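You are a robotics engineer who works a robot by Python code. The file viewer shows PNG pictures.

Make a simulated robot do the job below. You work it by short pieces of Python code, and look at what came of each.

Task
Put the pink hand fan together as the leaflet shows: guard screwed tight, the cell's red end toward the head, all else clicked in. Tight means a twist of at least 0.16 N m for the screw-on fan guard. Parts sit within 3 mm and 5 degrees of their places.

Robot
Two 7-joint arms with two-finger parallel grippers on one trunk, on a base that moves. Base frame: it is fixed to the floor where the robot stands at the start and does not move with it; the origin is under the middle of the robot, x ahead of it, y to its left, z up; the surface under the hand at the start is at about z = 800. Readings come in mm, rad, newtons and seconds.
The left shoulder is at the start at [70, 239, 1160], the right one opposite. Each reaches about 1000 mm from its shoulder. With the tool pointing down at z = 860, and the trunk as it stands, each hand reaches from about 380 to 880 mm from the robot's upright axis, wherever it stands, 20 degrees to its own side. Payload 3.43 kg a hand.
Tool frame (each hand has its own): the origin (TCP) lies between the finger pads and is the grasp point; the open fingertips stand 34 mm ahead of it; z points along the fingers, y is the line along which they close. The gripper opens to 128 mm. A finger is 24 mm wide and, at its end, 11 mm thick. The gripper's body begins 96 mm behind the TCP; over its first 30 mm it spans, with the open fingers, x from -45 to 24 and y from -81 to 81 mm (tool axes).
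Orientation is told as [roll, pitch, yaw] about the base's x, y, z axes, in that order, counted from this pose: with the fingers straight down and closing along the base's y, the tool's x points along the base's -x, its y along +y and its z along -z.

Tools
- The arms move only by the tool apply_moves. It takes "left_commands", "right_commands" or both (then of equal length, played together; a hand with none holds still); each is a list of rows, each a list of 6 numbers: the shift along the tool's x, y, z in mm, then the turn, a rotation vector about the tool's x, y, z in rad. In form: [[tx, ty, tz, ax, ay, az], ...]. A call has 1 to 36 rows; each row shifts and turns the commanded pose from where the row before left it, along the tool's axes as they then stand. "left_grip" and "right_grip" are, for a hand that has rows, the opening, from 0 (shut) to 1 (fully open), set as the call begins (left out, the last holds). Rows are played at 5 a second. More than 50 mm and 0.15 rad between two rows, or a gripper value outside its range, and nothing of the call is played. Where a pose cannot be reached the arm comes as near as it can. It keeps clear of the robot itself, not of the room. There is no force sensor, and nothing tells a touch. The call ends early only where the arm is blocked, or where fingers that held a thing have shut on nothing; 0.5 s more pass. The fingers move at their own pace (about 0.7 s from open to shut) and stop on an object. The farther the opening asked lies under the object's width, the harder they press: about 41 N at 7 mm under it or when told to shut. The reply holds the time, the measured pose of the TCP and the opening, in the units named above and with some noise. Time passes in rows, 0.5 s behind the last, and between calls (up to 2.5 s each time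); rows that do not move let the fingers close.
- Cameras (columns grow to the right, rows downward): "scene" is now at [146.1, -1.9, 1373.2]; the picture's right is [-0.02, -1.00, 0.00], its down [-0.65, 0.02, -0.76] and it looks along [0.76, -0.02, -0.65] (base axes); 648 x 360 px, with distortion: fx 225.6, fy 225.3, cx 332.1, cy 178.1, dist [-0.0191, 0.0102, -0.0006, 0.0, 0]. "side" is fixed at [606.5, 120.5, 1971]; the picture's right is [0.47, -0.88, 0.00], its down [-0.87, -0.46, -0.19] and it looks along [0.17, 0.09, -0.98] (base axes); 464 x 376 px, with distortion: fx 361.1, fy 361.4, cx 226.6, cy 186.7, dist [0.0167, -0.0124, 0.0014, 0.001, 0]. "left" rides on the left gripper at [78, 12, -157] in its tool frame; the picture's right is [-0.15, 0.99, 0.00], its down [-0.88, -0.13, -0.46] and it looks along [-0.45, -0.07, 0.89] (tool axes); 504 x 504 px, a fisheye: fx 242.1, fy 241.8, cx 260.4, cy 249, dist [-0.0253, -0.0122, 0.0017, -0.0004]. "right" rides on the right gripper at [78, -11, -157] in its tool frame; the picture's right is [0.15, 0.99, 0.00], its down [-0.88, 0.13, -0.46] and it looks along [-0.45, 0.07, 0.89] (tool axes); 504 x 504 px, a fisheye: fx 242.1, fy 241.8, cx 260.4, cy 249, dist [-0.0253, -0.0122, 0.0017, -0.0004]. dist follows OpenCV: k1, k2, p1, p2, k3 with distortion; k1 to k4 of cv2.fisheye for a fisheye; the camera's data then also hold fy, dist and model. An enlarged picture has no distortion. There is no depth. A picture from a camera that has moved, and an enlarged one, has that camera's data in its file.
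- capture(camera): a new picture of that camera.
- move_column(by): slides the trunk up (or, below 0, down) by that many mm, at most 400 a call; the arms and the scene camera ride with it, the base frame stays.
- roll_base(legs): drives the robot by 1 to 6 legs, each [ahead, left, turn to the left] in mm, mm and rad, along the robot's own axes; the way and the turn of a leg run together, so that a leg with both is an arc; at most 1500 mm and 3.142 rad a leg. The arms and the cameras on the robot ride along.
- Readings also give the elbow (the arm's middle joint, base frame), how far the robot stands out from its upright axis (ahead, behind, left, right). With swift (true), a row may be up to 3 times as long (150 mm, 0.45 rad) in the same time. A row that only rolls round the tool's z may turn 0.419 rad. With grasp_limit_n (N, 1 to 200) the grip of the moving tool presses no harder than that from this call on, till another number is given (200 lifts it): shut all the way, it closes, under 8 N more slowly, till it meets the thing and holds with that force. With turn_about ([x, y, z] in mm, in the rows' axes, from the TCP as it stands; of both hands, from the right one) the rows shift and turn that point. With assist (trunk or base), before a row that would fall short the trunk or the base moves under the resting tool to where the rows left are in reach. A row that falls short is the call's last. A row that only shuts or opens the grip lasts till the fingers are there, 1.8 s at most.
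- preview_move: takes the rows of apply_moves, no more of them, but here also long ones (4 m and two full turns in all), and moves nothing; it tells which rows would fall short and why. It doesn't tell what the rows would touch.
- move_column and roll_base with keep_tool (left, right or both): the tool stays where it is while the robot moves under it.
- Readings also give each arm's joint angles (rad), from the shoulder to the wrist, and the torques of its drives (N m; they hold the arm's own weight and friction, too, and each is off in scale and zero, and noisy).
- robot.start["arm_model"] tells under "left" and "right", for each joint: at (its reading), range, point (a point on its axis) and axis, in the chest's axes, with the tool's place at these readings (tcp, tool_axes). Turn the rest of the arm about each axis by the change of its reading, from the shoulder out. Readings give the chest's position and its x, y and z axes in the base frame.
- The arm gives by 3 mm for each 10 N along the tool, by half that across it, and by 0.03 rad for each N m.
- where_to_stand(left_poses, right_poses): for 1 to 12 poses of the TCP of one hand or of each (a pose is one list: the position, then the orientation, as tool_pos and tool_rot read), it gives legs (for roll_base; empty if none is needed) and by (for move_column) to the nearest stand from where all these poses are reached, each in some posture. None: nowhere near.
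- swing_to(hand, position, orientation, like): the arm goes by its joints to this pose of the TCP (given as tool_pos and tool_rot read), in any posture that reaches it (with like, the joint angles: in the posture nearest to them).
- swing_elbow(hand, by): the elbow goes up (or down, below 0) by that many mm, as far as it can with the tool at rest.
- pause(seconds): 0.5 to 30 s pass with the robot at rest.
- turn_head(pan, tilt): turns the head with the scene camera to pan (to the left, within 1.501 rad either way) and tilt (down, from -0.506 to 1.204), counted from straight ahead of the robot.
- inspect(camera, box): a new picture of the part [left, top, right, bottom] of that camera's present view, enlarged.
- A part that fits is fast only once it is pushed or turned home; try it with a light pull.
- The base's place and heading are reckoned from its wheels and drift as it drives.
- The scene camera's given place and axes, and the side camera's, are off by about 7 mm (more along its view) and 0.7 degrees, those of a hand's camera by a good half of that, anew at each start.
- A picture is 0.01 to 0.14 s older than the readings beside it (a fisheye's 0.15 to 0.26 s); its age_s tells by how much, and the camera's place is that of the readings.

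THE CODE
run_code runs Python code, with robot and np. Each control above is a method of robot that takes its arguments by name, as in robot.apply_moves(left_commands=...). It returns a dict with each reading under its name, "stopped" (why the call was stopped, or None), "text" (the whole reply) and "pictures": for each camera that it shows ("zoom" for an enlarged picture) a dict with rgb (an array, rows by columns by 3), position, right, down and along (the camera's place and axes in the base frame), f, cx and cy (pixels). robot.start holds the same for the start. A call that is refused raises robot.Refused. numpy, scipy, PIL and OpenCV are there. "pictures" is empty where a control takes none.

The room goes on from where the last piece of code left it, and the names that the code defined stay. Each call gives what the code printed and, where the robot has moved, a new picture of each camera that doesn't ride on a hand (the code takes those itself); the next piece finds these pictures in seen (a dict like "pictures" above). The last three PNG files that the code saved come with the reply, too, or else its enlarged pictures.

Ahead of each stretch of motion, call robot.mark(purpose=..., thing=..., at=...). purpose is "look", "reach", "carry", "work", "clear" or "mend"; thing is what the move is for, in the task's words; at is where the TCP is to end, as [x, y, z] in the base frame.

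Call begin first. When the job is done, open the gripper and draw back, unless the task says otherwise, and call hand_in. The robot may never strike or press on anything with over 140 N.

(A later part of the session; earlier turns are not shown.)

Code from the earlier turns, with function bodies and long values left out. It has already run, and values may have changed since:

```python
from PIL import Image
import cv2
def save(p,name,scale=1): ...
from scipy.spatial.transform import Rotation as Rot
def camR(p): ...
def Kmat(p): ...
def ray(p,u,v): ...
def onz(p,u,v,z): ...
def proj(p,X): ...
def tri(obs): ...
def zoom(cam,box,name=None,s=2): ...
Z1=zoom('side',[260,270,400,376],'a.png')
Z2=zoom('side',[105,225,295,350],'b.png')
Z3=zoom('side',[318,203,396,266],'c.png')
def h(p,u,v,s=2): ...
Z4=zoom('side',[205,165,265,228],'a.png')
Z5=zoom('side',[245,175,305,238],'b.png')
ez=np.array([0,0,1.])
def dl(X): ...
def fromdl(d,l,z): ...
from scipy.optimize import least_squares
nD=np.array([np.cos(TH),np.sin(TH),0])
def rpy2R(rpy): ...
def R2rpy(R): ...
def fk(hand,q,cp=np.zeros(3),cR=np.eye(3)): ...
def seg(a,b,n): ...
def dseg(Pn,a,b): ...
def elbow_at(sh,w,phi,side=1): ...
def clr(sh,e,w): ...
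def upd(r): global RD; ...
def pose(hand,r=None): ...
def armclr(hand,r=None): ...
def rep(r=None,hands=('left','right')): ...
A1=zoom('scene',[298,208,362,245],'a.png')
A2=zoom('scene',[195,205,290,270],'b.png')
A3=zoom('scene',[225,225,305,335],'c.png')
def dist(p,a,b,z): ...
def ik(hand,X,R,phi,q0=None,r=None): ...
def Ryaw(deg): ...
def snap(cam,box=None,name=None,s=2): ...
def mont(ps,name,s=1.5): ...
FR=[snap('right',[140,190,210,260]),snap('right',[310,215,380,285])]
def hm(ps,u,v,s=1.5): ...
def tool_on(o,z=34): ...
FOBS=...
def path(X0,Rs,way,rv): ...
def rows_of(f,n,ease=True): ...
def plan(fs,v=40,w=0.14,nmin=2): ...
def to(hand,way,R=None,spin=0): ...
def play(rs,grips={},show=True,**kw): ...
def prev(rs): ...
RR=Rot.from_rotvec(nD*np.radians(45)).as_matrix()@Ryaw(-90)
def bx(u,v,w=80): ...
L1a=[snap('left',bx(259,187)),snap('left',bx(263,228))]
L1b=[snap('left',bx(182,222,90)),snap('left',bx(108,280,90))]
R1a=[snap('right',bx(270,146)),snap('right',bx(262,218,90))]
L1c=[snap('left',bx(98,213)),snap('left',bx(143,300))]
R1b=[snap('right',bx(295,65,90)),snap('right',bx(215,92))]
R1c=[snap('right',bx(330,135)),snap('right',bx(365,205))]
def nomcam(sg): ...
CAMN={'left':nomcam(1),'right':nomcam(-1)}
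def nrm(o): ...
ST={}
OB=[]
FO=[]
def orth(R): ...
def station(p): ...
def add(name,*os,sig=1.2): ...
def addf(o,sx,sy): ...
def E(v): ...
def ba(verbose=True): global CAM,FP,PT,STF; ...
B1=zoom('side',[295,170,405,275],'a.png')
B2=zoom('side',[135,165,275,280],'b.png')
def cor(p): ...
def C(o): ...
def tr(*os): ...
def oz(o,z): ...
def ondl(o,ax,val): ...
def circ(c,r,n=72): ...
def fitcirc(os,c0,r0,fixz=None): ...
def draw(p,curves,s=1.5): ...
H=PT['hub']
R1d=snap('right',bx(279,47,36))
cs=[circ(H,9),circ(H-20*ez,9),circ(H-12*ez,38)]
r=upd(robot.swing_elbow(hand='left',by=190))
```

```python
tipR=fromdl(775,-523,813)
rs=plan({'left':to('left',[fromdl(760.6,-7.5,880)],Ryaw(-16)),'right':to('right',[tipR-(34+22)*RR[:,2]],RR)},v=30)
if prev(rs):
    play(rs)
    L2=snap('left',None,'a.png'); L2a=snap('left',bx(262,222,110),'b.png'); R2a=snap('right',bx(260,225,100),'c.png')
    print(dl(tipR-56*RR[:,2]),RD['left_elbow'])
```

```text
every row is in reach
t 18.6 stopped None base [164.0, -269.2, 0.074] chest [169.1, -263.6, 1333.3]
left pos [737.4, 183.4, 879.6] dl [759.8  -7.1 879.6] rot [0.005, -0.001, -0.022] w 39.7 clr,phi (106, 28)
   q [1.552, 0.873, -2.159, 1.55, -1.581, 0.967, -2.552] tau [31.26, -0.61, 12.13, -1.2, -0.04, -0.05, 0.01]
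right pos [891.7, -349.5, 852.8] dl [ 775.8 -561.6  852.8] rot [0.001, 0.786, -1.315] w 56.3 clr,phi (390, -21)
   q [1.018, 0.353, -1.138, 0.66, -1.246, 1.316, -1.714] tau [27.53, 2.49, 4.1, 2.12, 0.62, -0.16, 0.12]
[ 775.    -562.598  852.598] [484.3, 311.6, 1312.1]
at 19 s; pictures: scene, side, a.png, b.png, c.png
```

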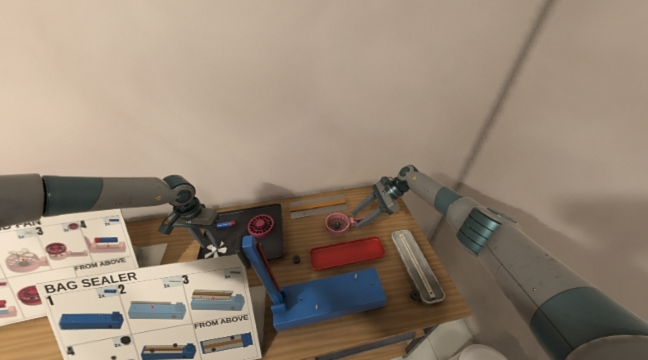

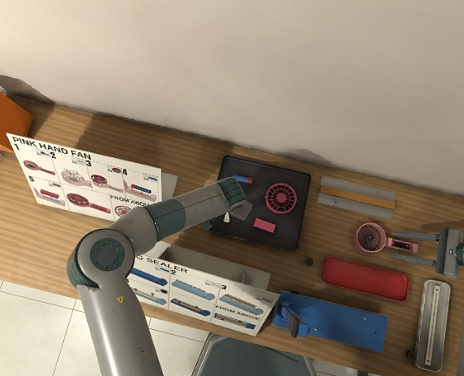

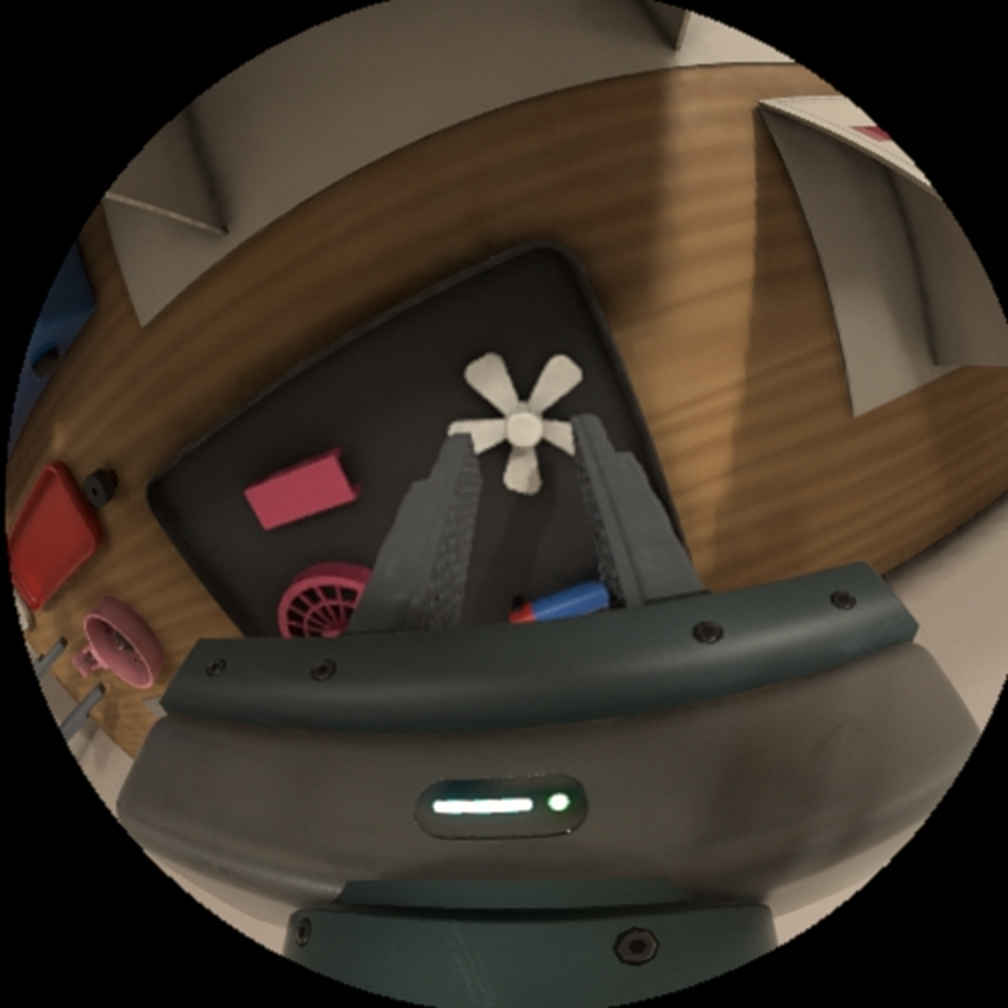

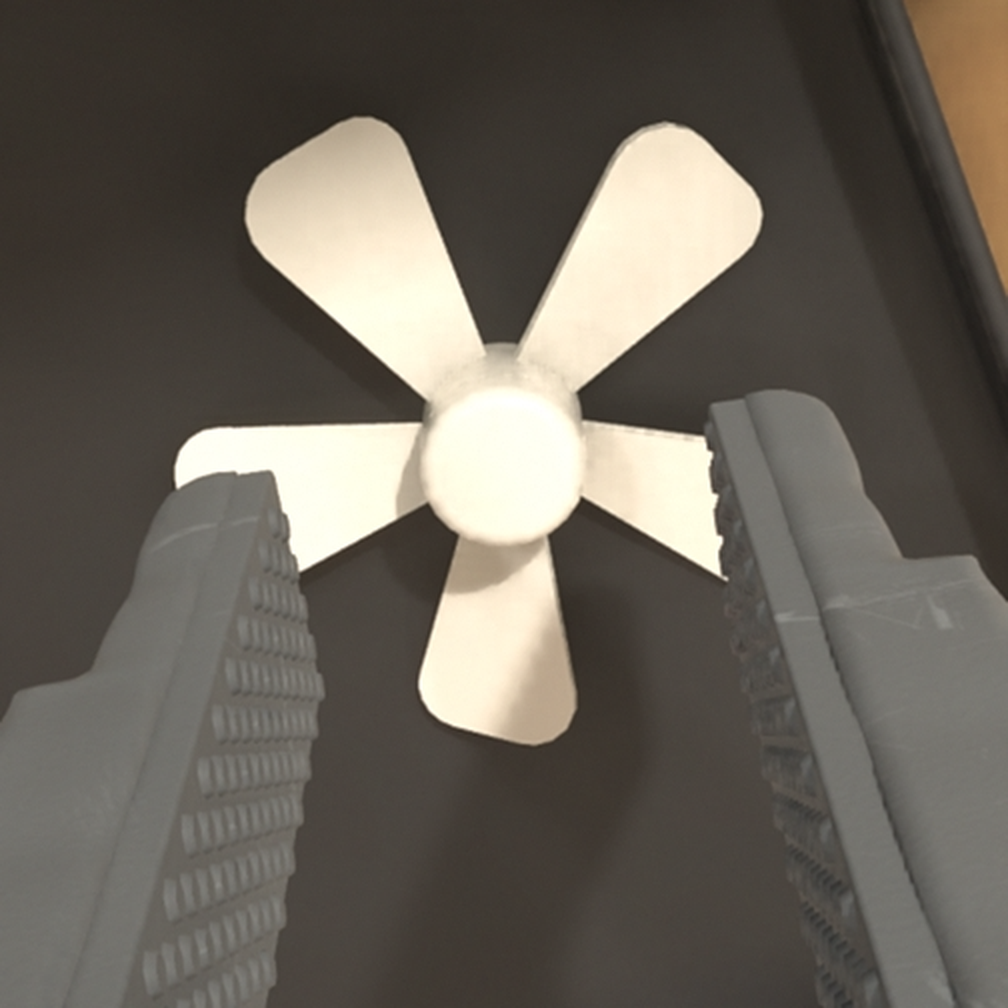

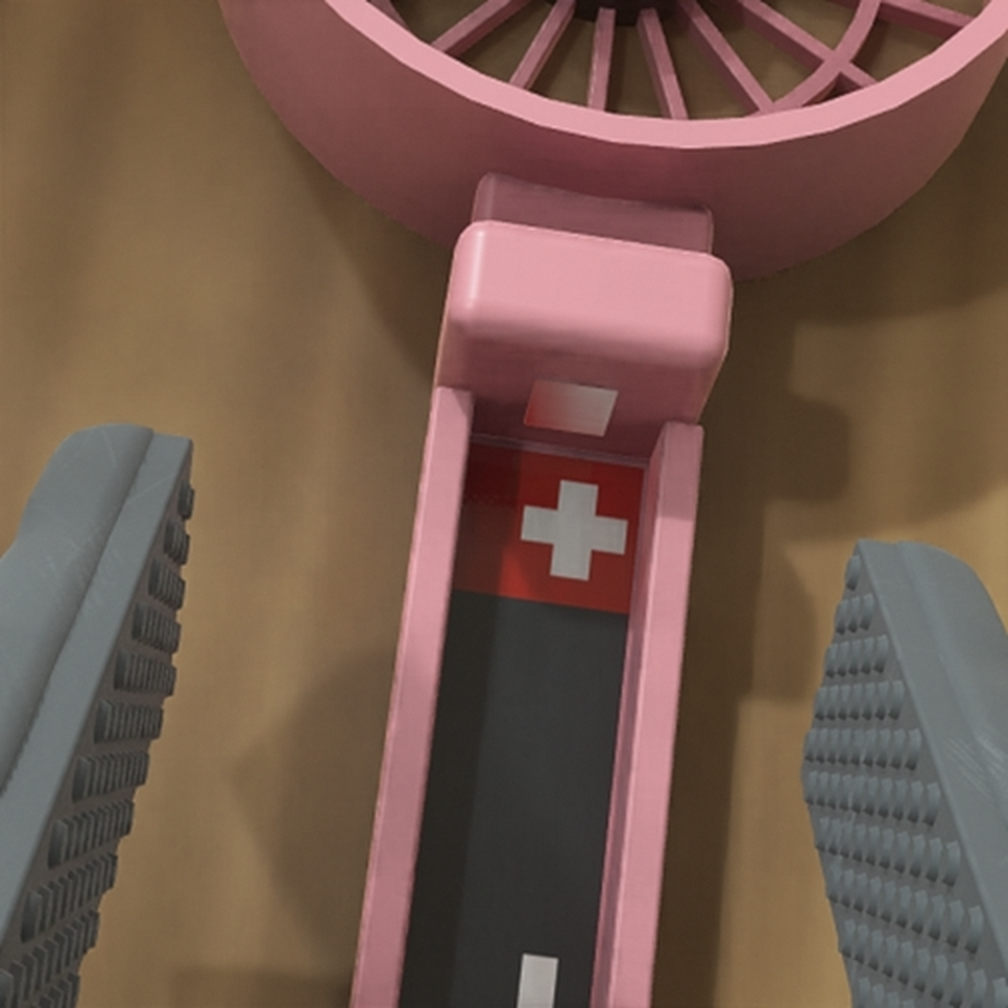

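```python
R2=snap('right',None,'a.png'); A4=zoom('scene',[318,195,395,242],'b.png'); B3=zoom('side',[345,205,435,278],'c.png')
```

```text
at 19 s; pictures: a.png, b.png, c.png
```

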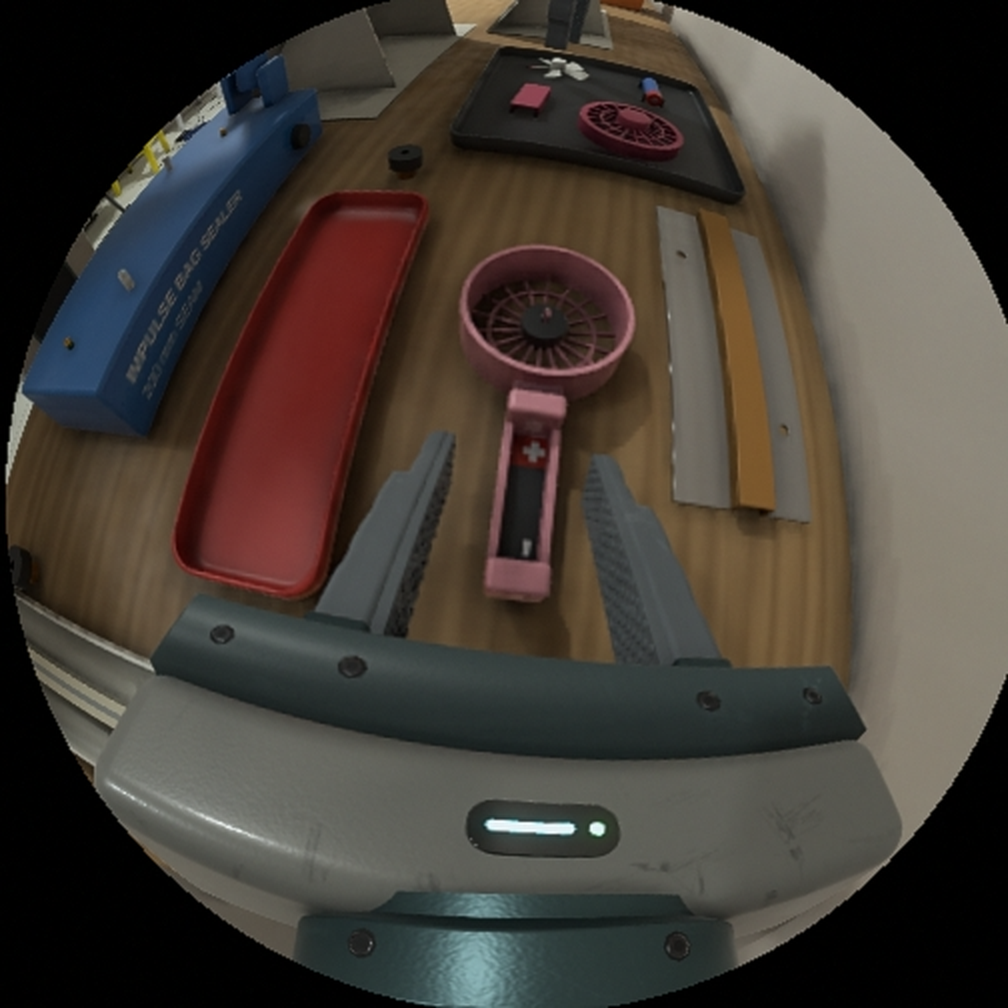

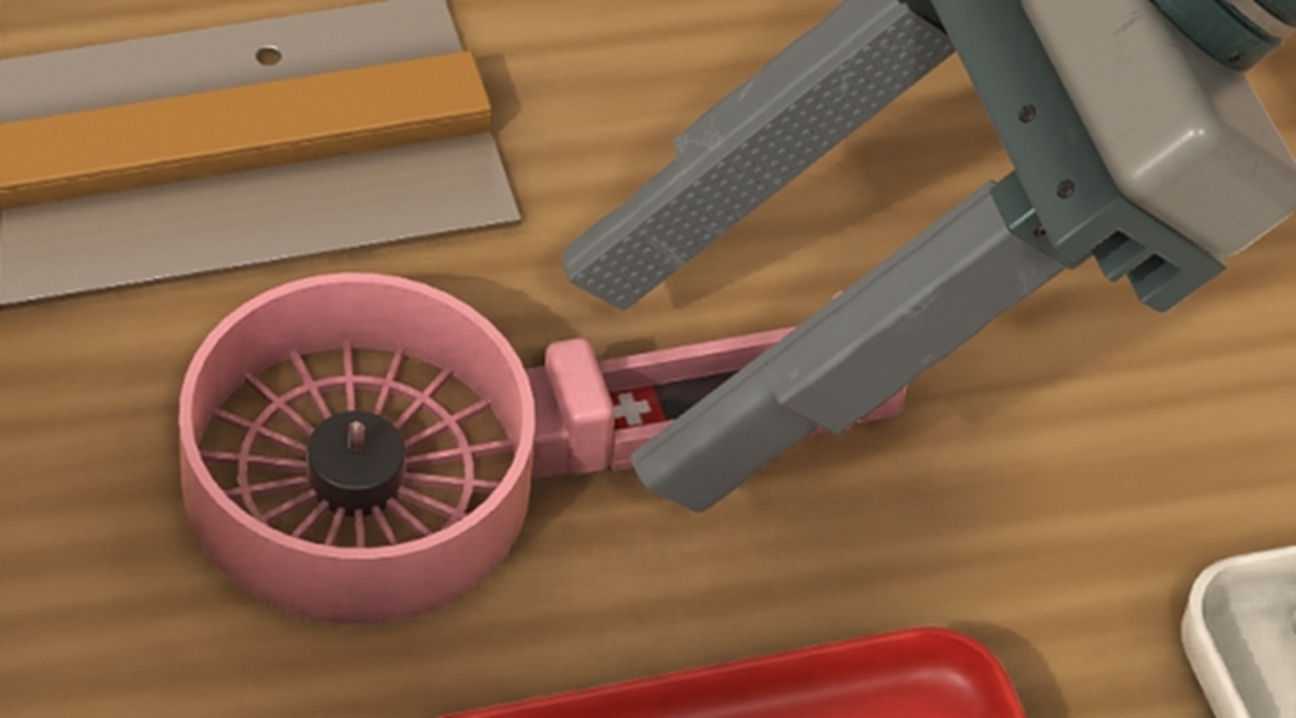

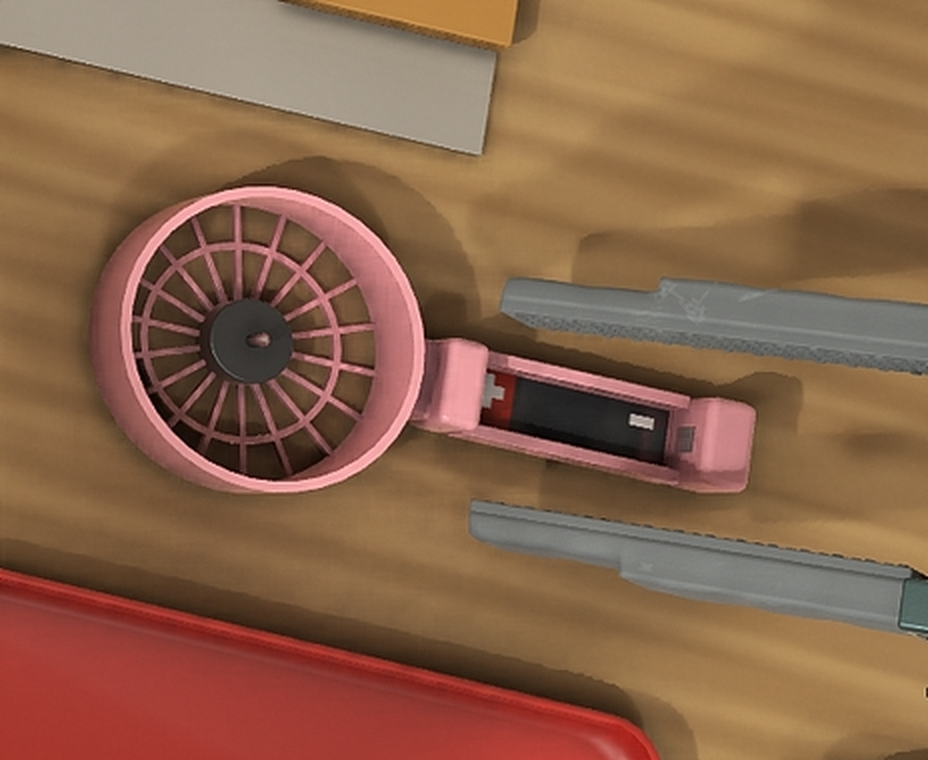

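```python
R2b=[snap('right',bx(274,155,100)),snap('right',bx(260,280,80))]
R2c=[snap('right',bx(340,122,80)),snap('right',bx(370,235,90))]
L2b=[snap('left',bx(150,245,80)),snap('left',bx(52,243,70))]
mont(R2b,'a.png');mont(R2c,'b.png');mont(L2b,'c.png')
print(tr(h(A4,356,426),h(B3,263,339)),tr(h(A4,632,409),h(R2a,574,531)))
_,_,pp,_=fk('left',RD['left_joint angles'],np.array(RD['chest position']),np.array(RD['chest axes']).T); SH=pp[1]
for l in (-380,-420,-480,-520,-580):
    for z in (1090,1140):
        w=fromdl(775,l,z); es=[elbow_at(SH,w,np.radians(p)) for p in (0,25,45)]
        print(l,z,round(np.linalg.norm(w-SH)),[None if e is None else round(clr(SH,e,w)) for e in es])
```

```text
(array([ 777.6, -459. ,  837.4]), [2.99, 2.99]) (array([ 778.8, -529.5,  825. ]), [2.58, 2.58])
-380 1090 692 [34, 50, 66]
-380 1140 676 [54, 79, 100]
-420 1090 711 [0, 25, 49]
-420 1140 695 [24, 58, 84]
-480 1090 742 [-35, -2, 19]
-480 1140 727 [-9, 33, 61]
-520 1090 765 [None, None, None]
-520 1140 750 [-14, 16, 38]
-580 1090 801 [None, None, None]
-580 1140 787 [None, None, None]
at 19 s; pictures: a.png, b.png, c.png
```

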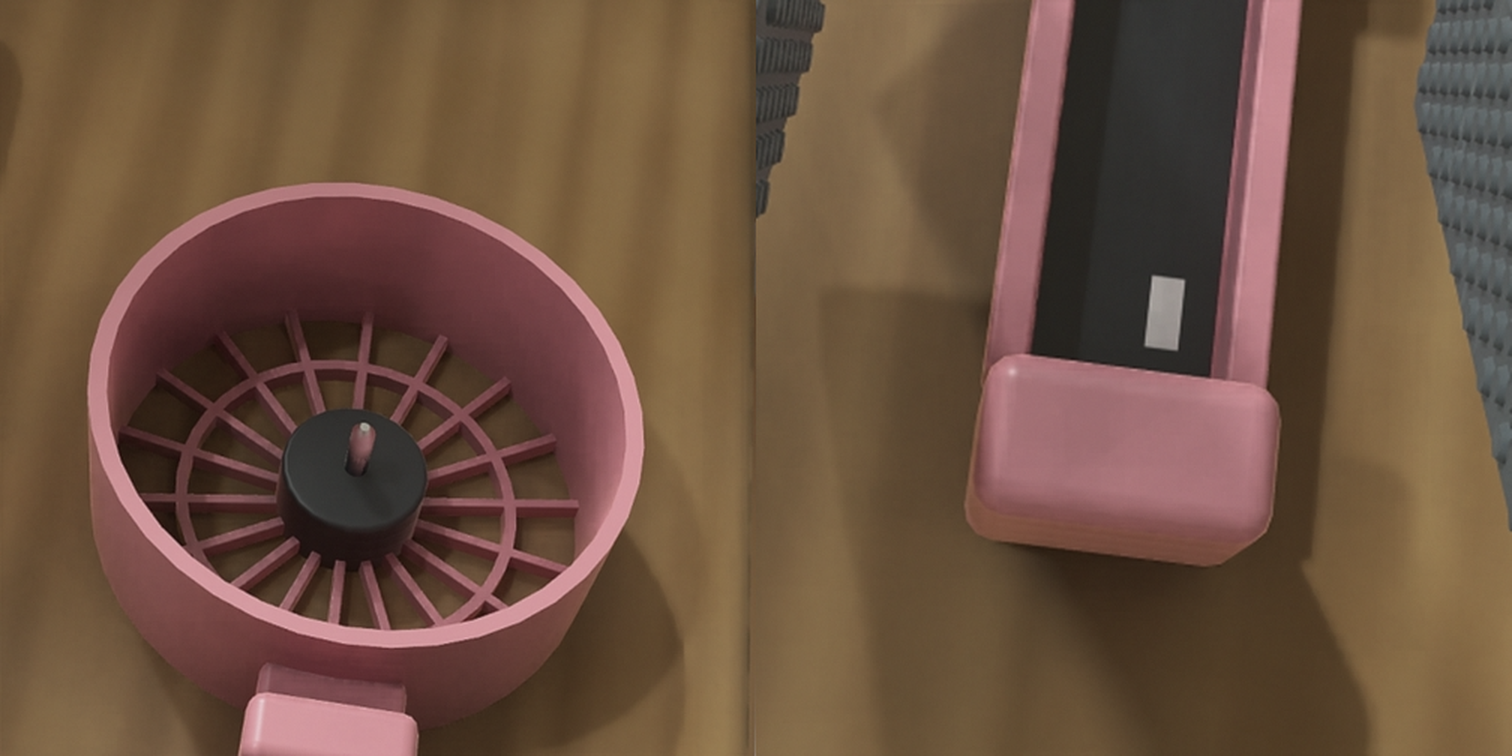

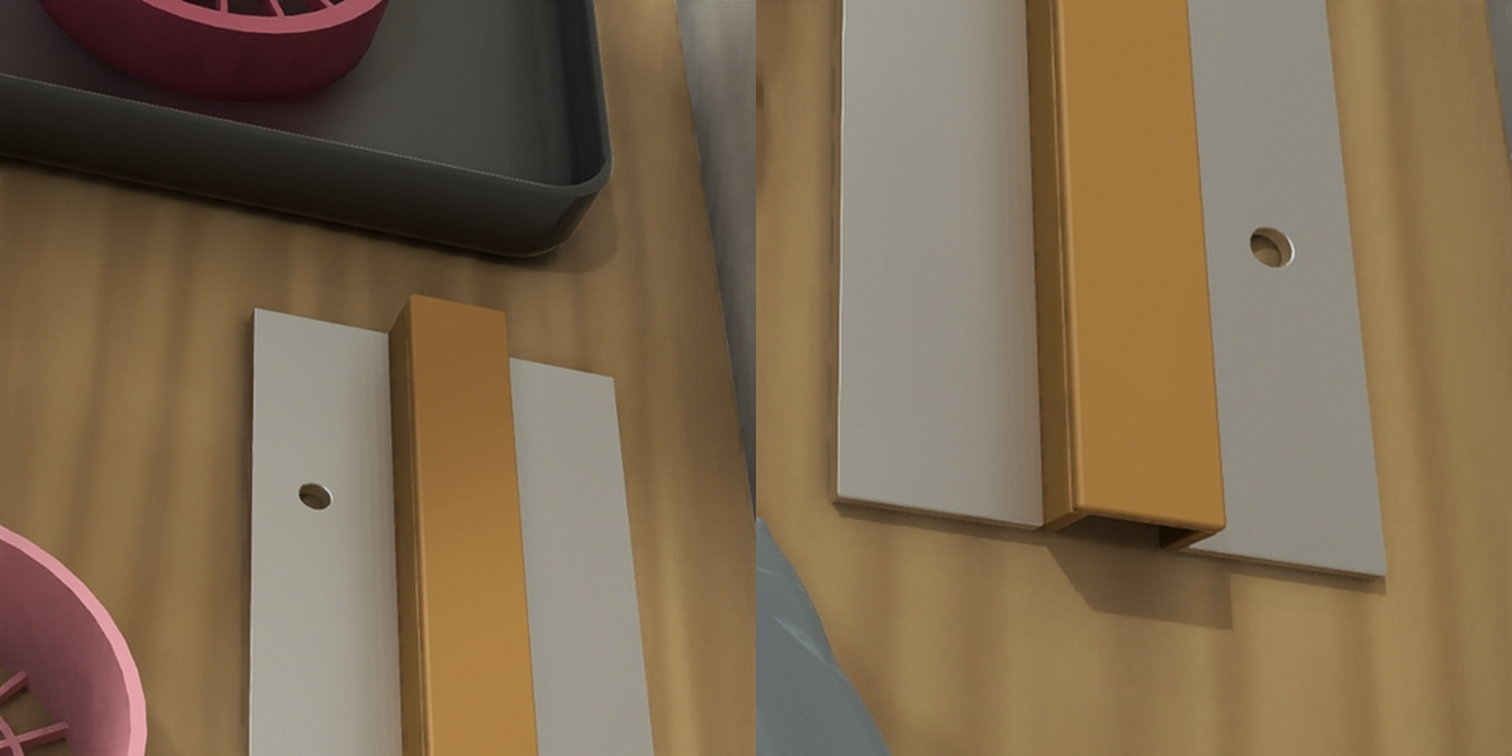

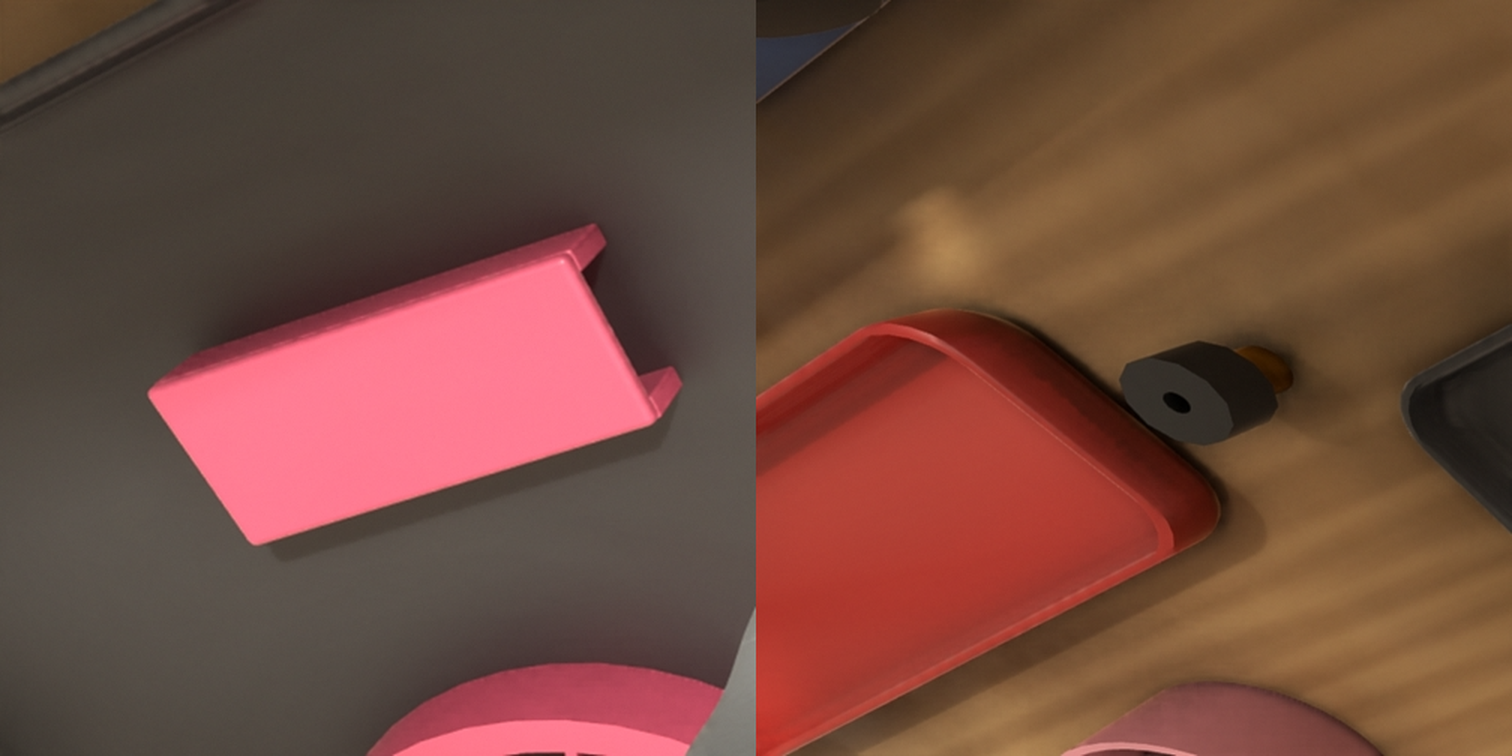

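```python
add('hub',h(L2a,503,467),sig=2); add('nut',hm(L2b,1176,402))
add('cov_fl',hm(L2b,657,423),sig=3);add('cov_fr',hm(L2b,253,548),sig=3);add('cov_nl',hm(L2b,571,251),sig=3);add('cov_nr',hm(L2b,146,392),sig=3)
add('hole1',hm(R2c,315,496));add('pl_c1',hm(R2c,254,308));add('pl_c4',hm(R2c,612,377));add('hole2',hm(R2c,1272,247),h(A4,268,55));add('pl_c2',hm(R2c,836,497),h(A4,521,218),h(B3,481,154));add('pl_c3',hm(R2c,1385,576))
add('shaft2',h(A4,356,425),h(B3,264,339),hm(R2b,365,428),sig=2); add('motor2',h(A4,356,448),hm(R2b,355,468),h(B3,253,340),sig=2)
add('plus2',h(A4,632,409),h(R2a,574,531)); add('minus2',h(B3,641,421),hm(R2b,1164,313)); add('endblk2',h(B3,727,444),hm(R2b,1128,452),sig=3); add('blk12',h(A4,579,378),h(R2a,593,274),sig=3)
addf(h(L2a,273,469),1,-1); addf(h(L2a,710,404),1,1)
ba(False)
for n in ('hub','shaft2','motor2','endblk2','blk12','plus2','minus2','pl_c1','pl_c2','pl_c3','pl_c4','lbase'): print(n,dl(PT[n]))
print('armtop',tr(h(A2,717,392),h(Z1,285,428)),'pad top',tr(h(A2,622,410),h(Z1,235,412)))
print('leaflet top',ondl(h(A2,590,538),0,562),ondl(h(Z2,852,414),0,562),ondl(h(A2,590,538),0,570),ondl(h(Z2,852,414),0,570))
def intool(p,X): 
    Xs,Rs=STF.get(station(p),ST[station(p)]); return Rs.T@(X-Xs)
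print('hub in tool',intool(L2a,PT['hub']),'end in tool',intool(R2a,PT['endblk2']))
for p in (L2a,R2a): print(dl(STF[station(p)][0]),R2rpy(STF[station(p)][1]),dl(ST[station(p)][0]))
```

```text
rms 1.0 0.74 pad [11.79   0.912 33.818]
left [  73.55     9.157 -153.495] +- [0.726 0.586 0.752] rot [-0.001 -0.002  0.007] +- [0.004 0.003 0.001]
right [  80.821  -12.821 -154.354] +- [0.545 0.479 0.724] rot [ 0.005  0.004 -0.011] +- [0.002 0.002 0.001]
 outlier pl_c2 ('fix', (np.float64(310.9), np.float64(-255.2), np.float64(1547.9))) [6.321 5.684]
 outlier plus2 ('fix', (np.float64(310.9), np.float64(-255.2), np.float64(1547.9))) [-9.597 -1.735]
hub [760.31   -6.898 821.818]
shaft2 [ 777.665 -459.399  840.693]
motor2 [ 777.629 -459.483  831.657]
endblk2 [ 776.739 -589.622  860.483]
blk12 [ 777.278 -514.207  846.348]
plus2 [ 780.509 -527.378  823.204]
minus2 [ 780.375 -574.296  838.941]
pl_c1 [ 856.017 -287.473  802.691]
pl_c2 [ 856.836 -531.649  801.234]
pl_c3 [ 949.298 -531.331  801.723]
pl_c4 [ 948.252 -286.704  803.051]
lbase [ 599.461 -186.811  802.159]
armtop (array([ 507.2, -227.4, 1177.7]), [0.04, 0.04]) pad top (array([ 508. , -211.4, 1176.4]), [0.08, 0.08])
leaflet top [ 562.  -169.3 1059.9] [ 562.  -175.8 1115.6] [ 570.  -165.3 1048. ] [ 570.  -153.9 1251.1]
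hub in tool [-0.069 -0.118 58.595] end in tool [-13.475   1.407 -25.129]
[760.138  -7.048 880.413] [ 0.005 -0.001 -0.021] [760.028  -7.101 880.095]
[ 775.292 -562.321  852.261] [ 0.003  0.786 -1.313] [ 775.499 -561.753  852.185]
at 19 s; pictures: none, as the robot has not moved
```

```python
print('shaft',oz(h(A4,356,425),821.9),oz(h(B3,264,339),821.9),oz(hm(R2b,365,428),821.9),A4['age_s'],B3['age_s'],R2b[0]['age_s'])
OB[:]=[o for o in OB if o[0] not in('shaft2','motor2','plus2','minus2','endblk2','blk12')]
upd(robot.pause(seconds=1)); rep()
R3=snap('right',None,'a.png'); A4=zoom('scene',[318,195,395,242],'b.png'); B3=zoom('side',[345,205,435,278],'c.png')
```

```text
shaft [ 789.9 -463.1  821.9] [ 780.9 -466.9  821.9] [ 779.4 -442.9  821.9] 0.118 0.115 0.203
t 19.7 stopped None base [164.0, -269.2, 0.074] chest [168.9, -263.8, 1333.3]
left pos [737.2, 183.4, 879.7] dl [759.6  -7.  879.7] rot [0.005, -0.001, -0.022] w 39.7 clr,phi (105, 28)
   q [1.552, 0.873, -2.161, 1.55, -1.583, 0.965, -2.552] tau [31.55, -0.14, 11.83, -1.38, -0.01, 0.1, -0.06]
right pos [891.5, -349.6, 852.8] dl [ 775.6 -561.7  852.8] rot [0.001, 0.786, -1.315] w 56.3 clr,phi (391, -21)
   q [1.018, 0.353, -1.138, 0.661, -1.246, 1.314, -1.714] tau [27.84, 3.13, 4.71, 1.72, 0.71, -0.06, 0.2]
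at 20 s; pictures: scene, side, a.png, b.png, c.png
```

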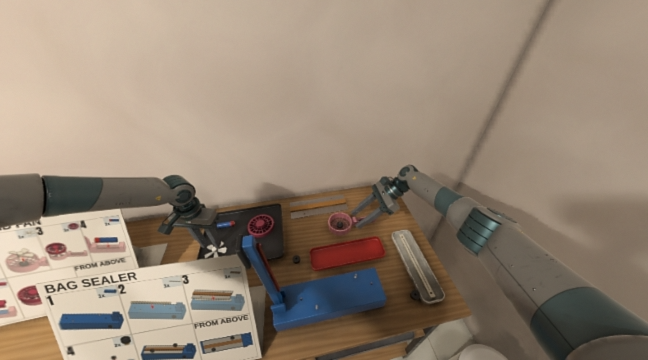

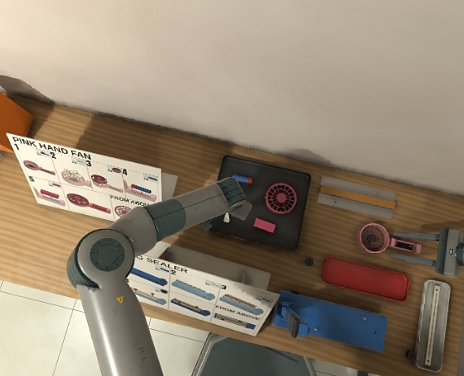

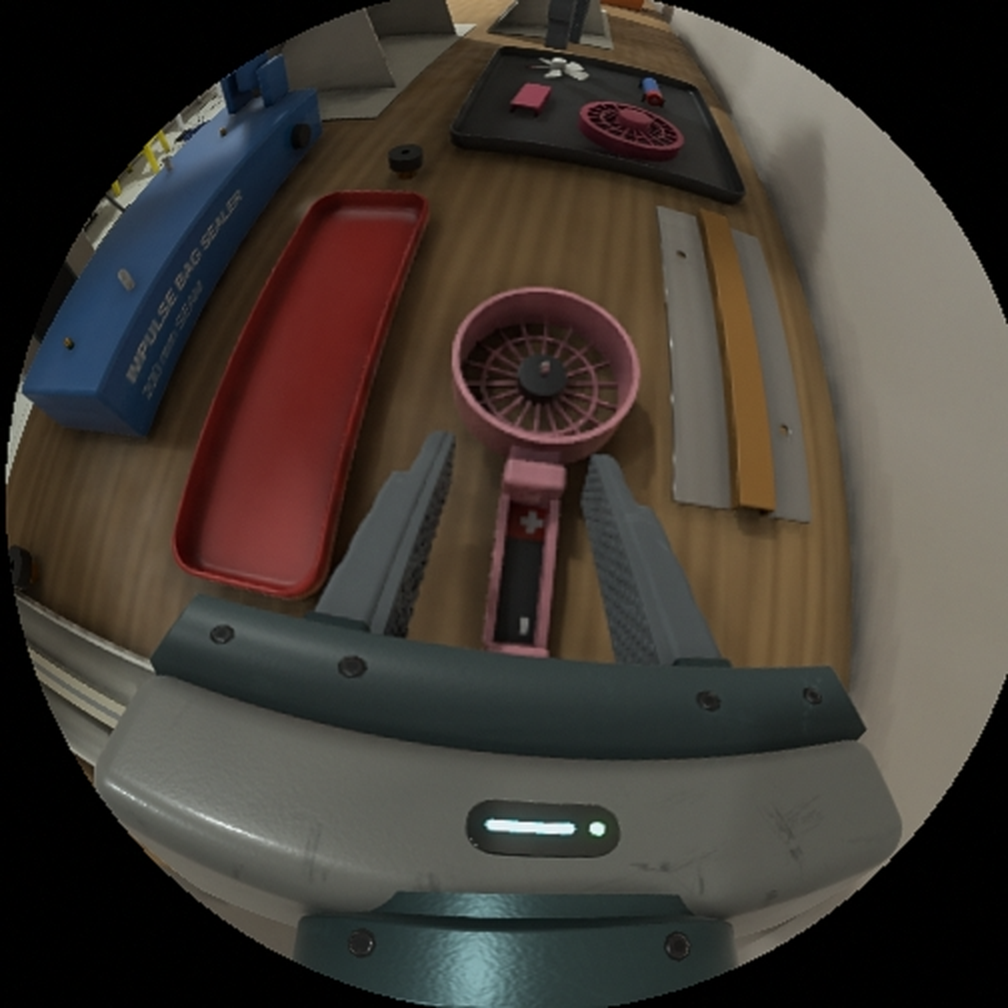

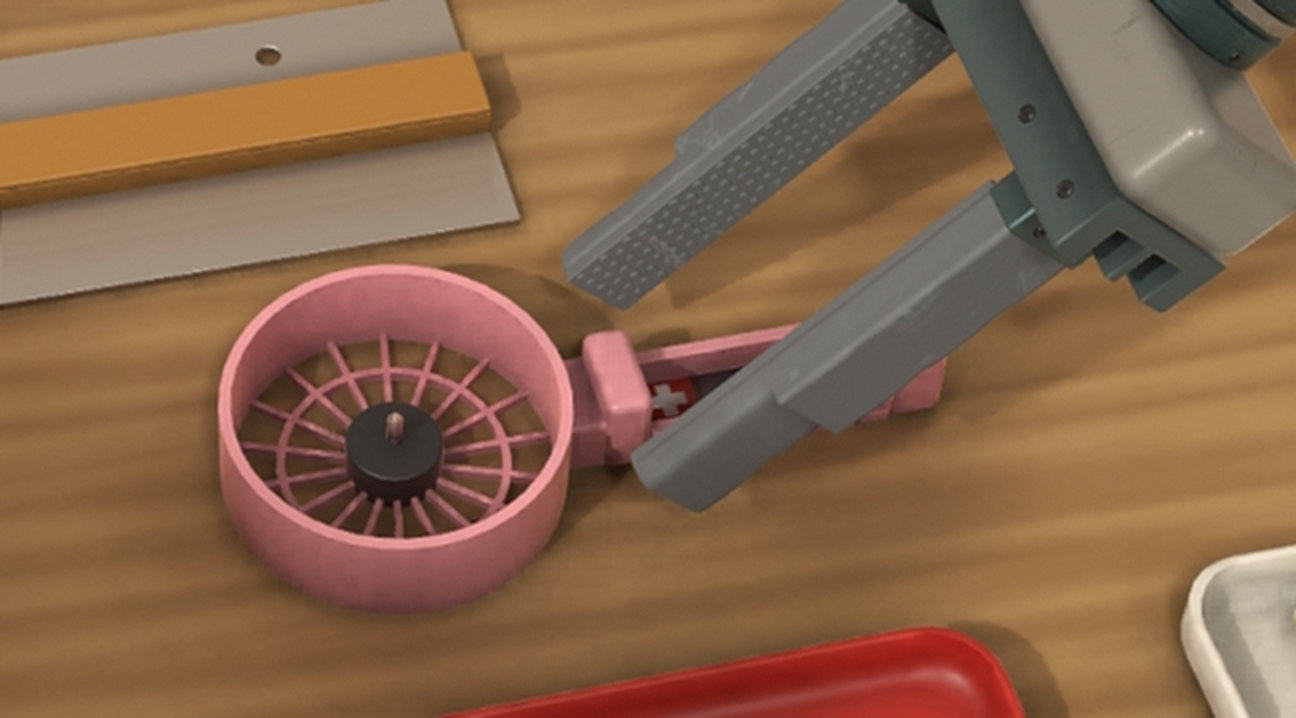

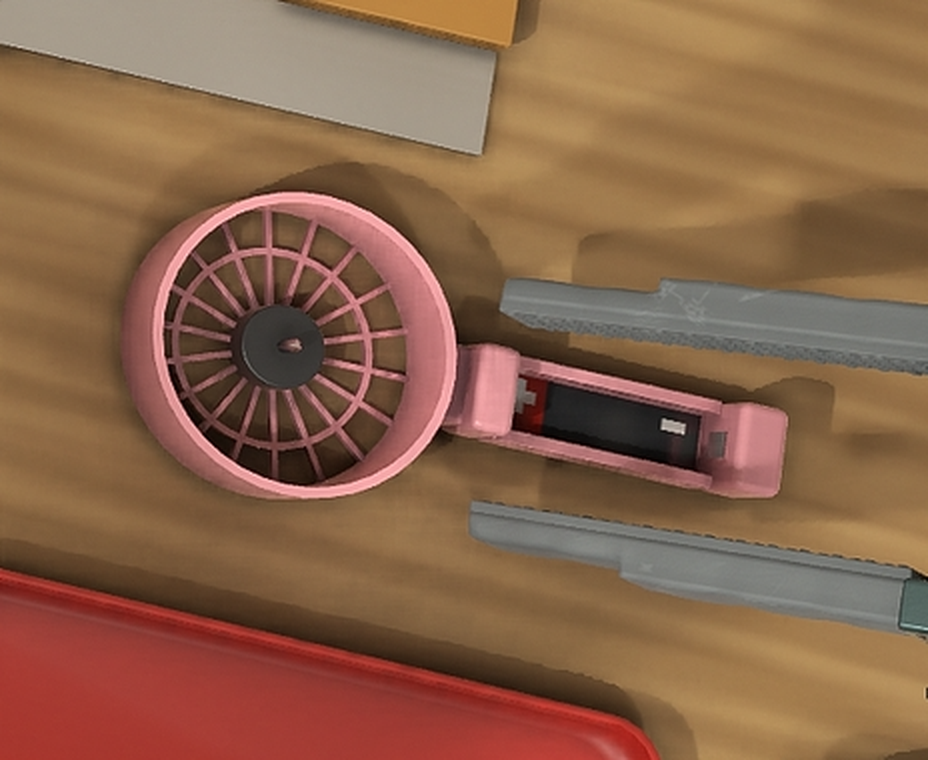

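```python
ba(False)
R3b=[snap('right',bx(272,190,104)),snap('right',bx(262,280,100))]
mont(R3b,'a.png')
print(oz(h(B3,296,345),821.9),oz(h(B3,758,449),826),oz(h(B3,673,426),804.5))
print(R3b[0]['position'],R2b[0]['position'])
```

```text
rms 0.26 0.71 pad [11.783  0.863 33.884]
left [  73.488    9.471 -153.245] +- [0.726 0.594 0.752] rot [-0.001 -0.003  0.007] +- [0.004 0.003 0.001]
right [  80.872  -12.403 -154.089] +- [0.545 0.486 0.724] rot [ 0.004  0.002 -0.011] +- [0.002 0.002 0.001]
[ 781.3 -477.4  821.9] [ 782.4 -616.8  826. ] [ 786.4 -601.2  804.5]
[ 894.2 -407.2 1017.9] [ 894.1 -407.2 1017.9]
at 20 s; pictures: a.png
```

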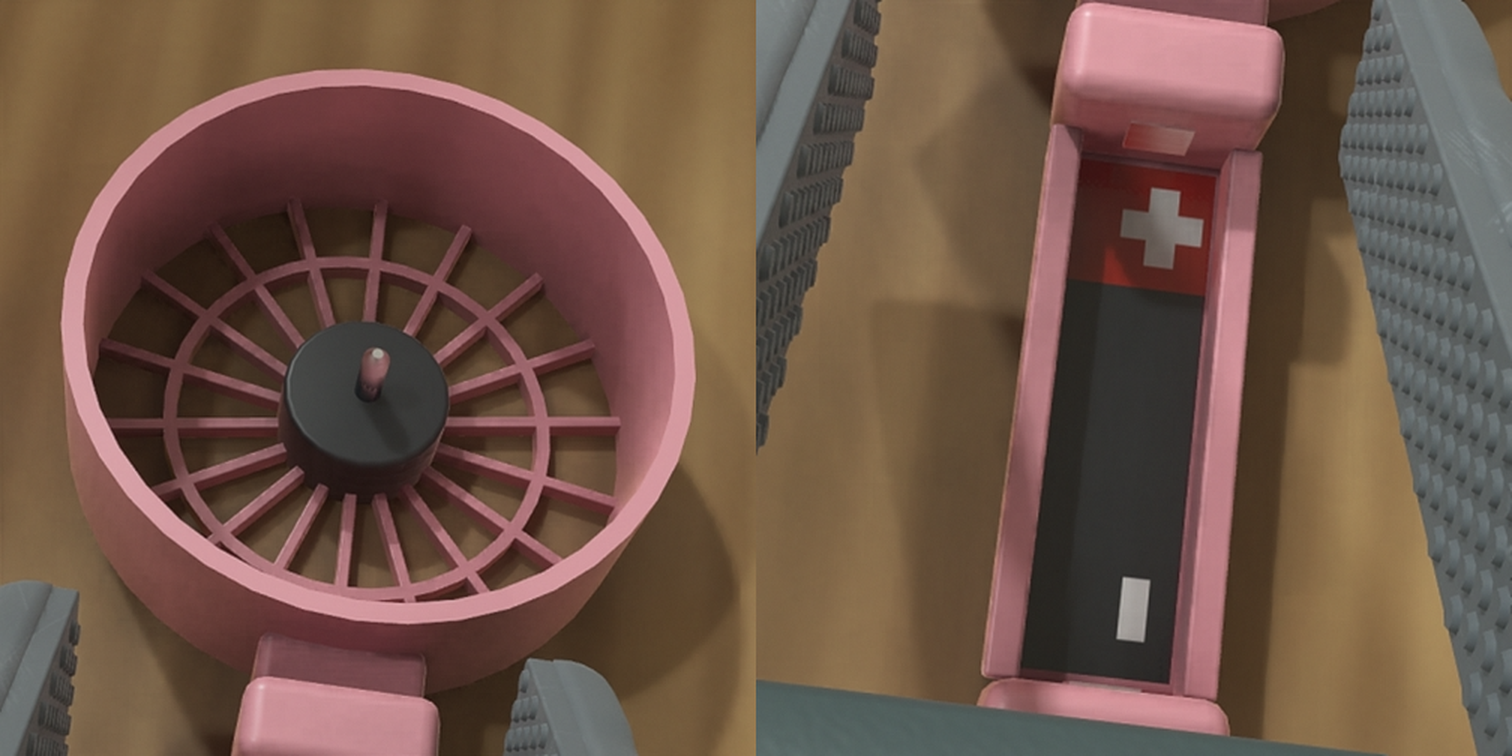

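```python
k2=station(R2b[0]); k3=station(R3b[0]); STF[k3]=STF[k2]
print('shaft',tr(h(B3,296,345),hm(R3b,377,354)),'minus',tr(h(B3,673,426),hm(R3b,1133,609)))
for uv in [(1056,124),(1084,127),(1232,149),(1261,152),(987,674),(1020,678),(1184,694),(1216,698)]: print(oz(hm(R3b,*uv),813.3))
tipR=fromdl(782,-620,812.5)
rs=plan({'right':to('right',[tipR-34*RR[:,2]],RR)},v=30); prev(rs)
for t in (40,35):
    Rt=Rot.from_rotvec(nD*np.radians(t)).as_matrix()@Ryaw(-90)
    prev(plan({'right':to('right',[tipR-34*Rt[:,2]],Rt)},v=30))
_,_,pp,_=fk('right',RD['right_joint angles'],np.array(RD['chest position']),np.array(RD['chest axes']).T); SHR=pp[1]
for l in (-620,-470):
  for t in (45,40,35,30,25):
    print(l,t,np.linalg.norm(fromdl(782,l-270*np.sin(np.radians(t)),812+270*np.cos(np.radians(t)))-SHR))
for d in (750,775,795):
  for l in (-325,-425):
    for z in (1085,):
        w=fromdl(d,l,z); es=[elbow_at(SH,w,np.radians(p)) for p in (0,25,45)]
        print(d,l,z,round(np.linalg.norm(w-SH)),[None if e is None else round(clr(SH,e,w)) for e in es])
```

```text
shaft (array([ 781.7, -477.7,  821.1]), [0.27, 0.27]) minus (array([ 786.7, -601.5,  803.8]), [0.25, 0.25])
[ 769.6 -544.9  813.3]
[ 773.1 -544.8  813.3]
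[ 792.  -544.8  813.3]
[ 795.8 -544.7  813.3]
[ 770.2 -611.1  813.3]
[ 774.  -611.1  813.3]
[ 792.8 -610.7  813.3]
[ 796.5 -610.7  813.3]
right hand would fall short: row 3, 4 (row 3: the arm is stretched; short by 18.0 mm and 0.0 rad; the last pose is in reach with the trunk moved by -50.0 mm; with assist the robot looks for a place from which the rows are in reach)
right hand would fall short: row 4 (row 4: the arm is stretched; short by 9.0 mm and 0.0 rad; the last pose is in reach with the trunk moved by -50.0 mm; with assist the robot looks for a place from which the rows are in reach)
every row is in reach
-620 45 786.4133410184759
-620 40 774.1062547524368
-620 35 762.5483980186946
-620 30 751.8642215075831
-620 25 742.1744268832302
-470 45 749.1470117890161
-470 40 739.7470168097443
-470 35 731.485693361889
-470 30 724.4658440533169
-470 25 718.7779576024402
750 -325 1085 650 [43, 91, 98]
750 -425 1085 695 [5, 29, 55]
775 -325 1085 671 [45, 82, 89]
775 -425 1085 715 [-7, 19, 43]
795 -325 1085 689 [46, 73, 80]
795 -425 1085 731 [-20, 8, 31]
at 20 s; pictures: scene, side
```

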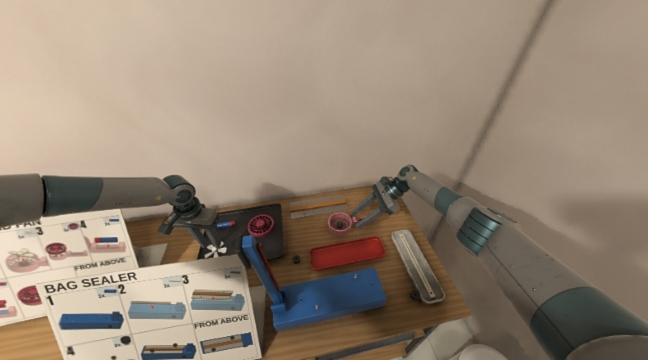

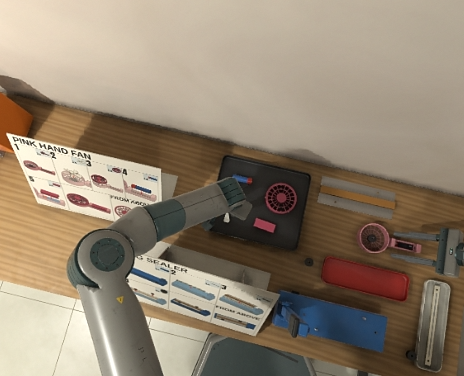

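```python
RR=Rot.from_rotvec(nD*np.radians(35)).as_matrix()@Ryaw(-90+0.6)
tipR=fromdl(783.2,-616,811.5)
hv=intool(L2a,PT['hub']); print(hv)
XL,RL=pose('left')
robot.mark(purpose='reach',thing='fan handle (right hand) and fan rotor (left hand)',at=(tipR-34*RR[:,2]).round().tolist())
rs=plan({'right':to('right',[fromdl(782.5,-600,848),tipR-34*RR[:,2]],RR),'left':to('left',[XL+RL@(hv-[0,0,26.2])])},v=18)
if prev(rs):
    play(rs); print(dl(tipR-34*RR[:,2]))
    L3a=snap('left',bx(262,228,110)); R4=snap('right',bx(262,220,110)); mont([L3a,R4],'a.png')
    R4b=snap('right',bx(283,22,40),'b.png')
```

```text
[-0.262 -0.229 59.174]
every row is in reach
t 22.0 stopped None base [164.0, -269.2, 0.074] chest [169.1, -263.9, 1333.3]
right pos [918.0, -419.3, 840.4] dl [ 783.8 -635.8  840.4] rot [0.005, 0.609, -1.311] w 56.3 clr,phi (388, -17)
   q [1.084, 0.346, -1.203, 0.499, -1.33, 1.339, -1.798] tau [28.05, 3.03, 3.08, 1.27, 0.4, -0.13, 0.18]
left pos [737.1, 181.8, 847.4] dl [759.1  -8.5 847.4] rot [0.005, 0.0, -0.022] w 39.7 clr,phi (87, 29)
   q [1.487, 0.846, -2.155, 1.494, -1.592, 0.922, -2.564] tau [31.95, 1.68, 11.23, -0.55, 0.05, 0.05, -0.02]
[ 783.2   -635.502  839.351]
at 22 s; pictures: scene, side, a.png, b.png
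```

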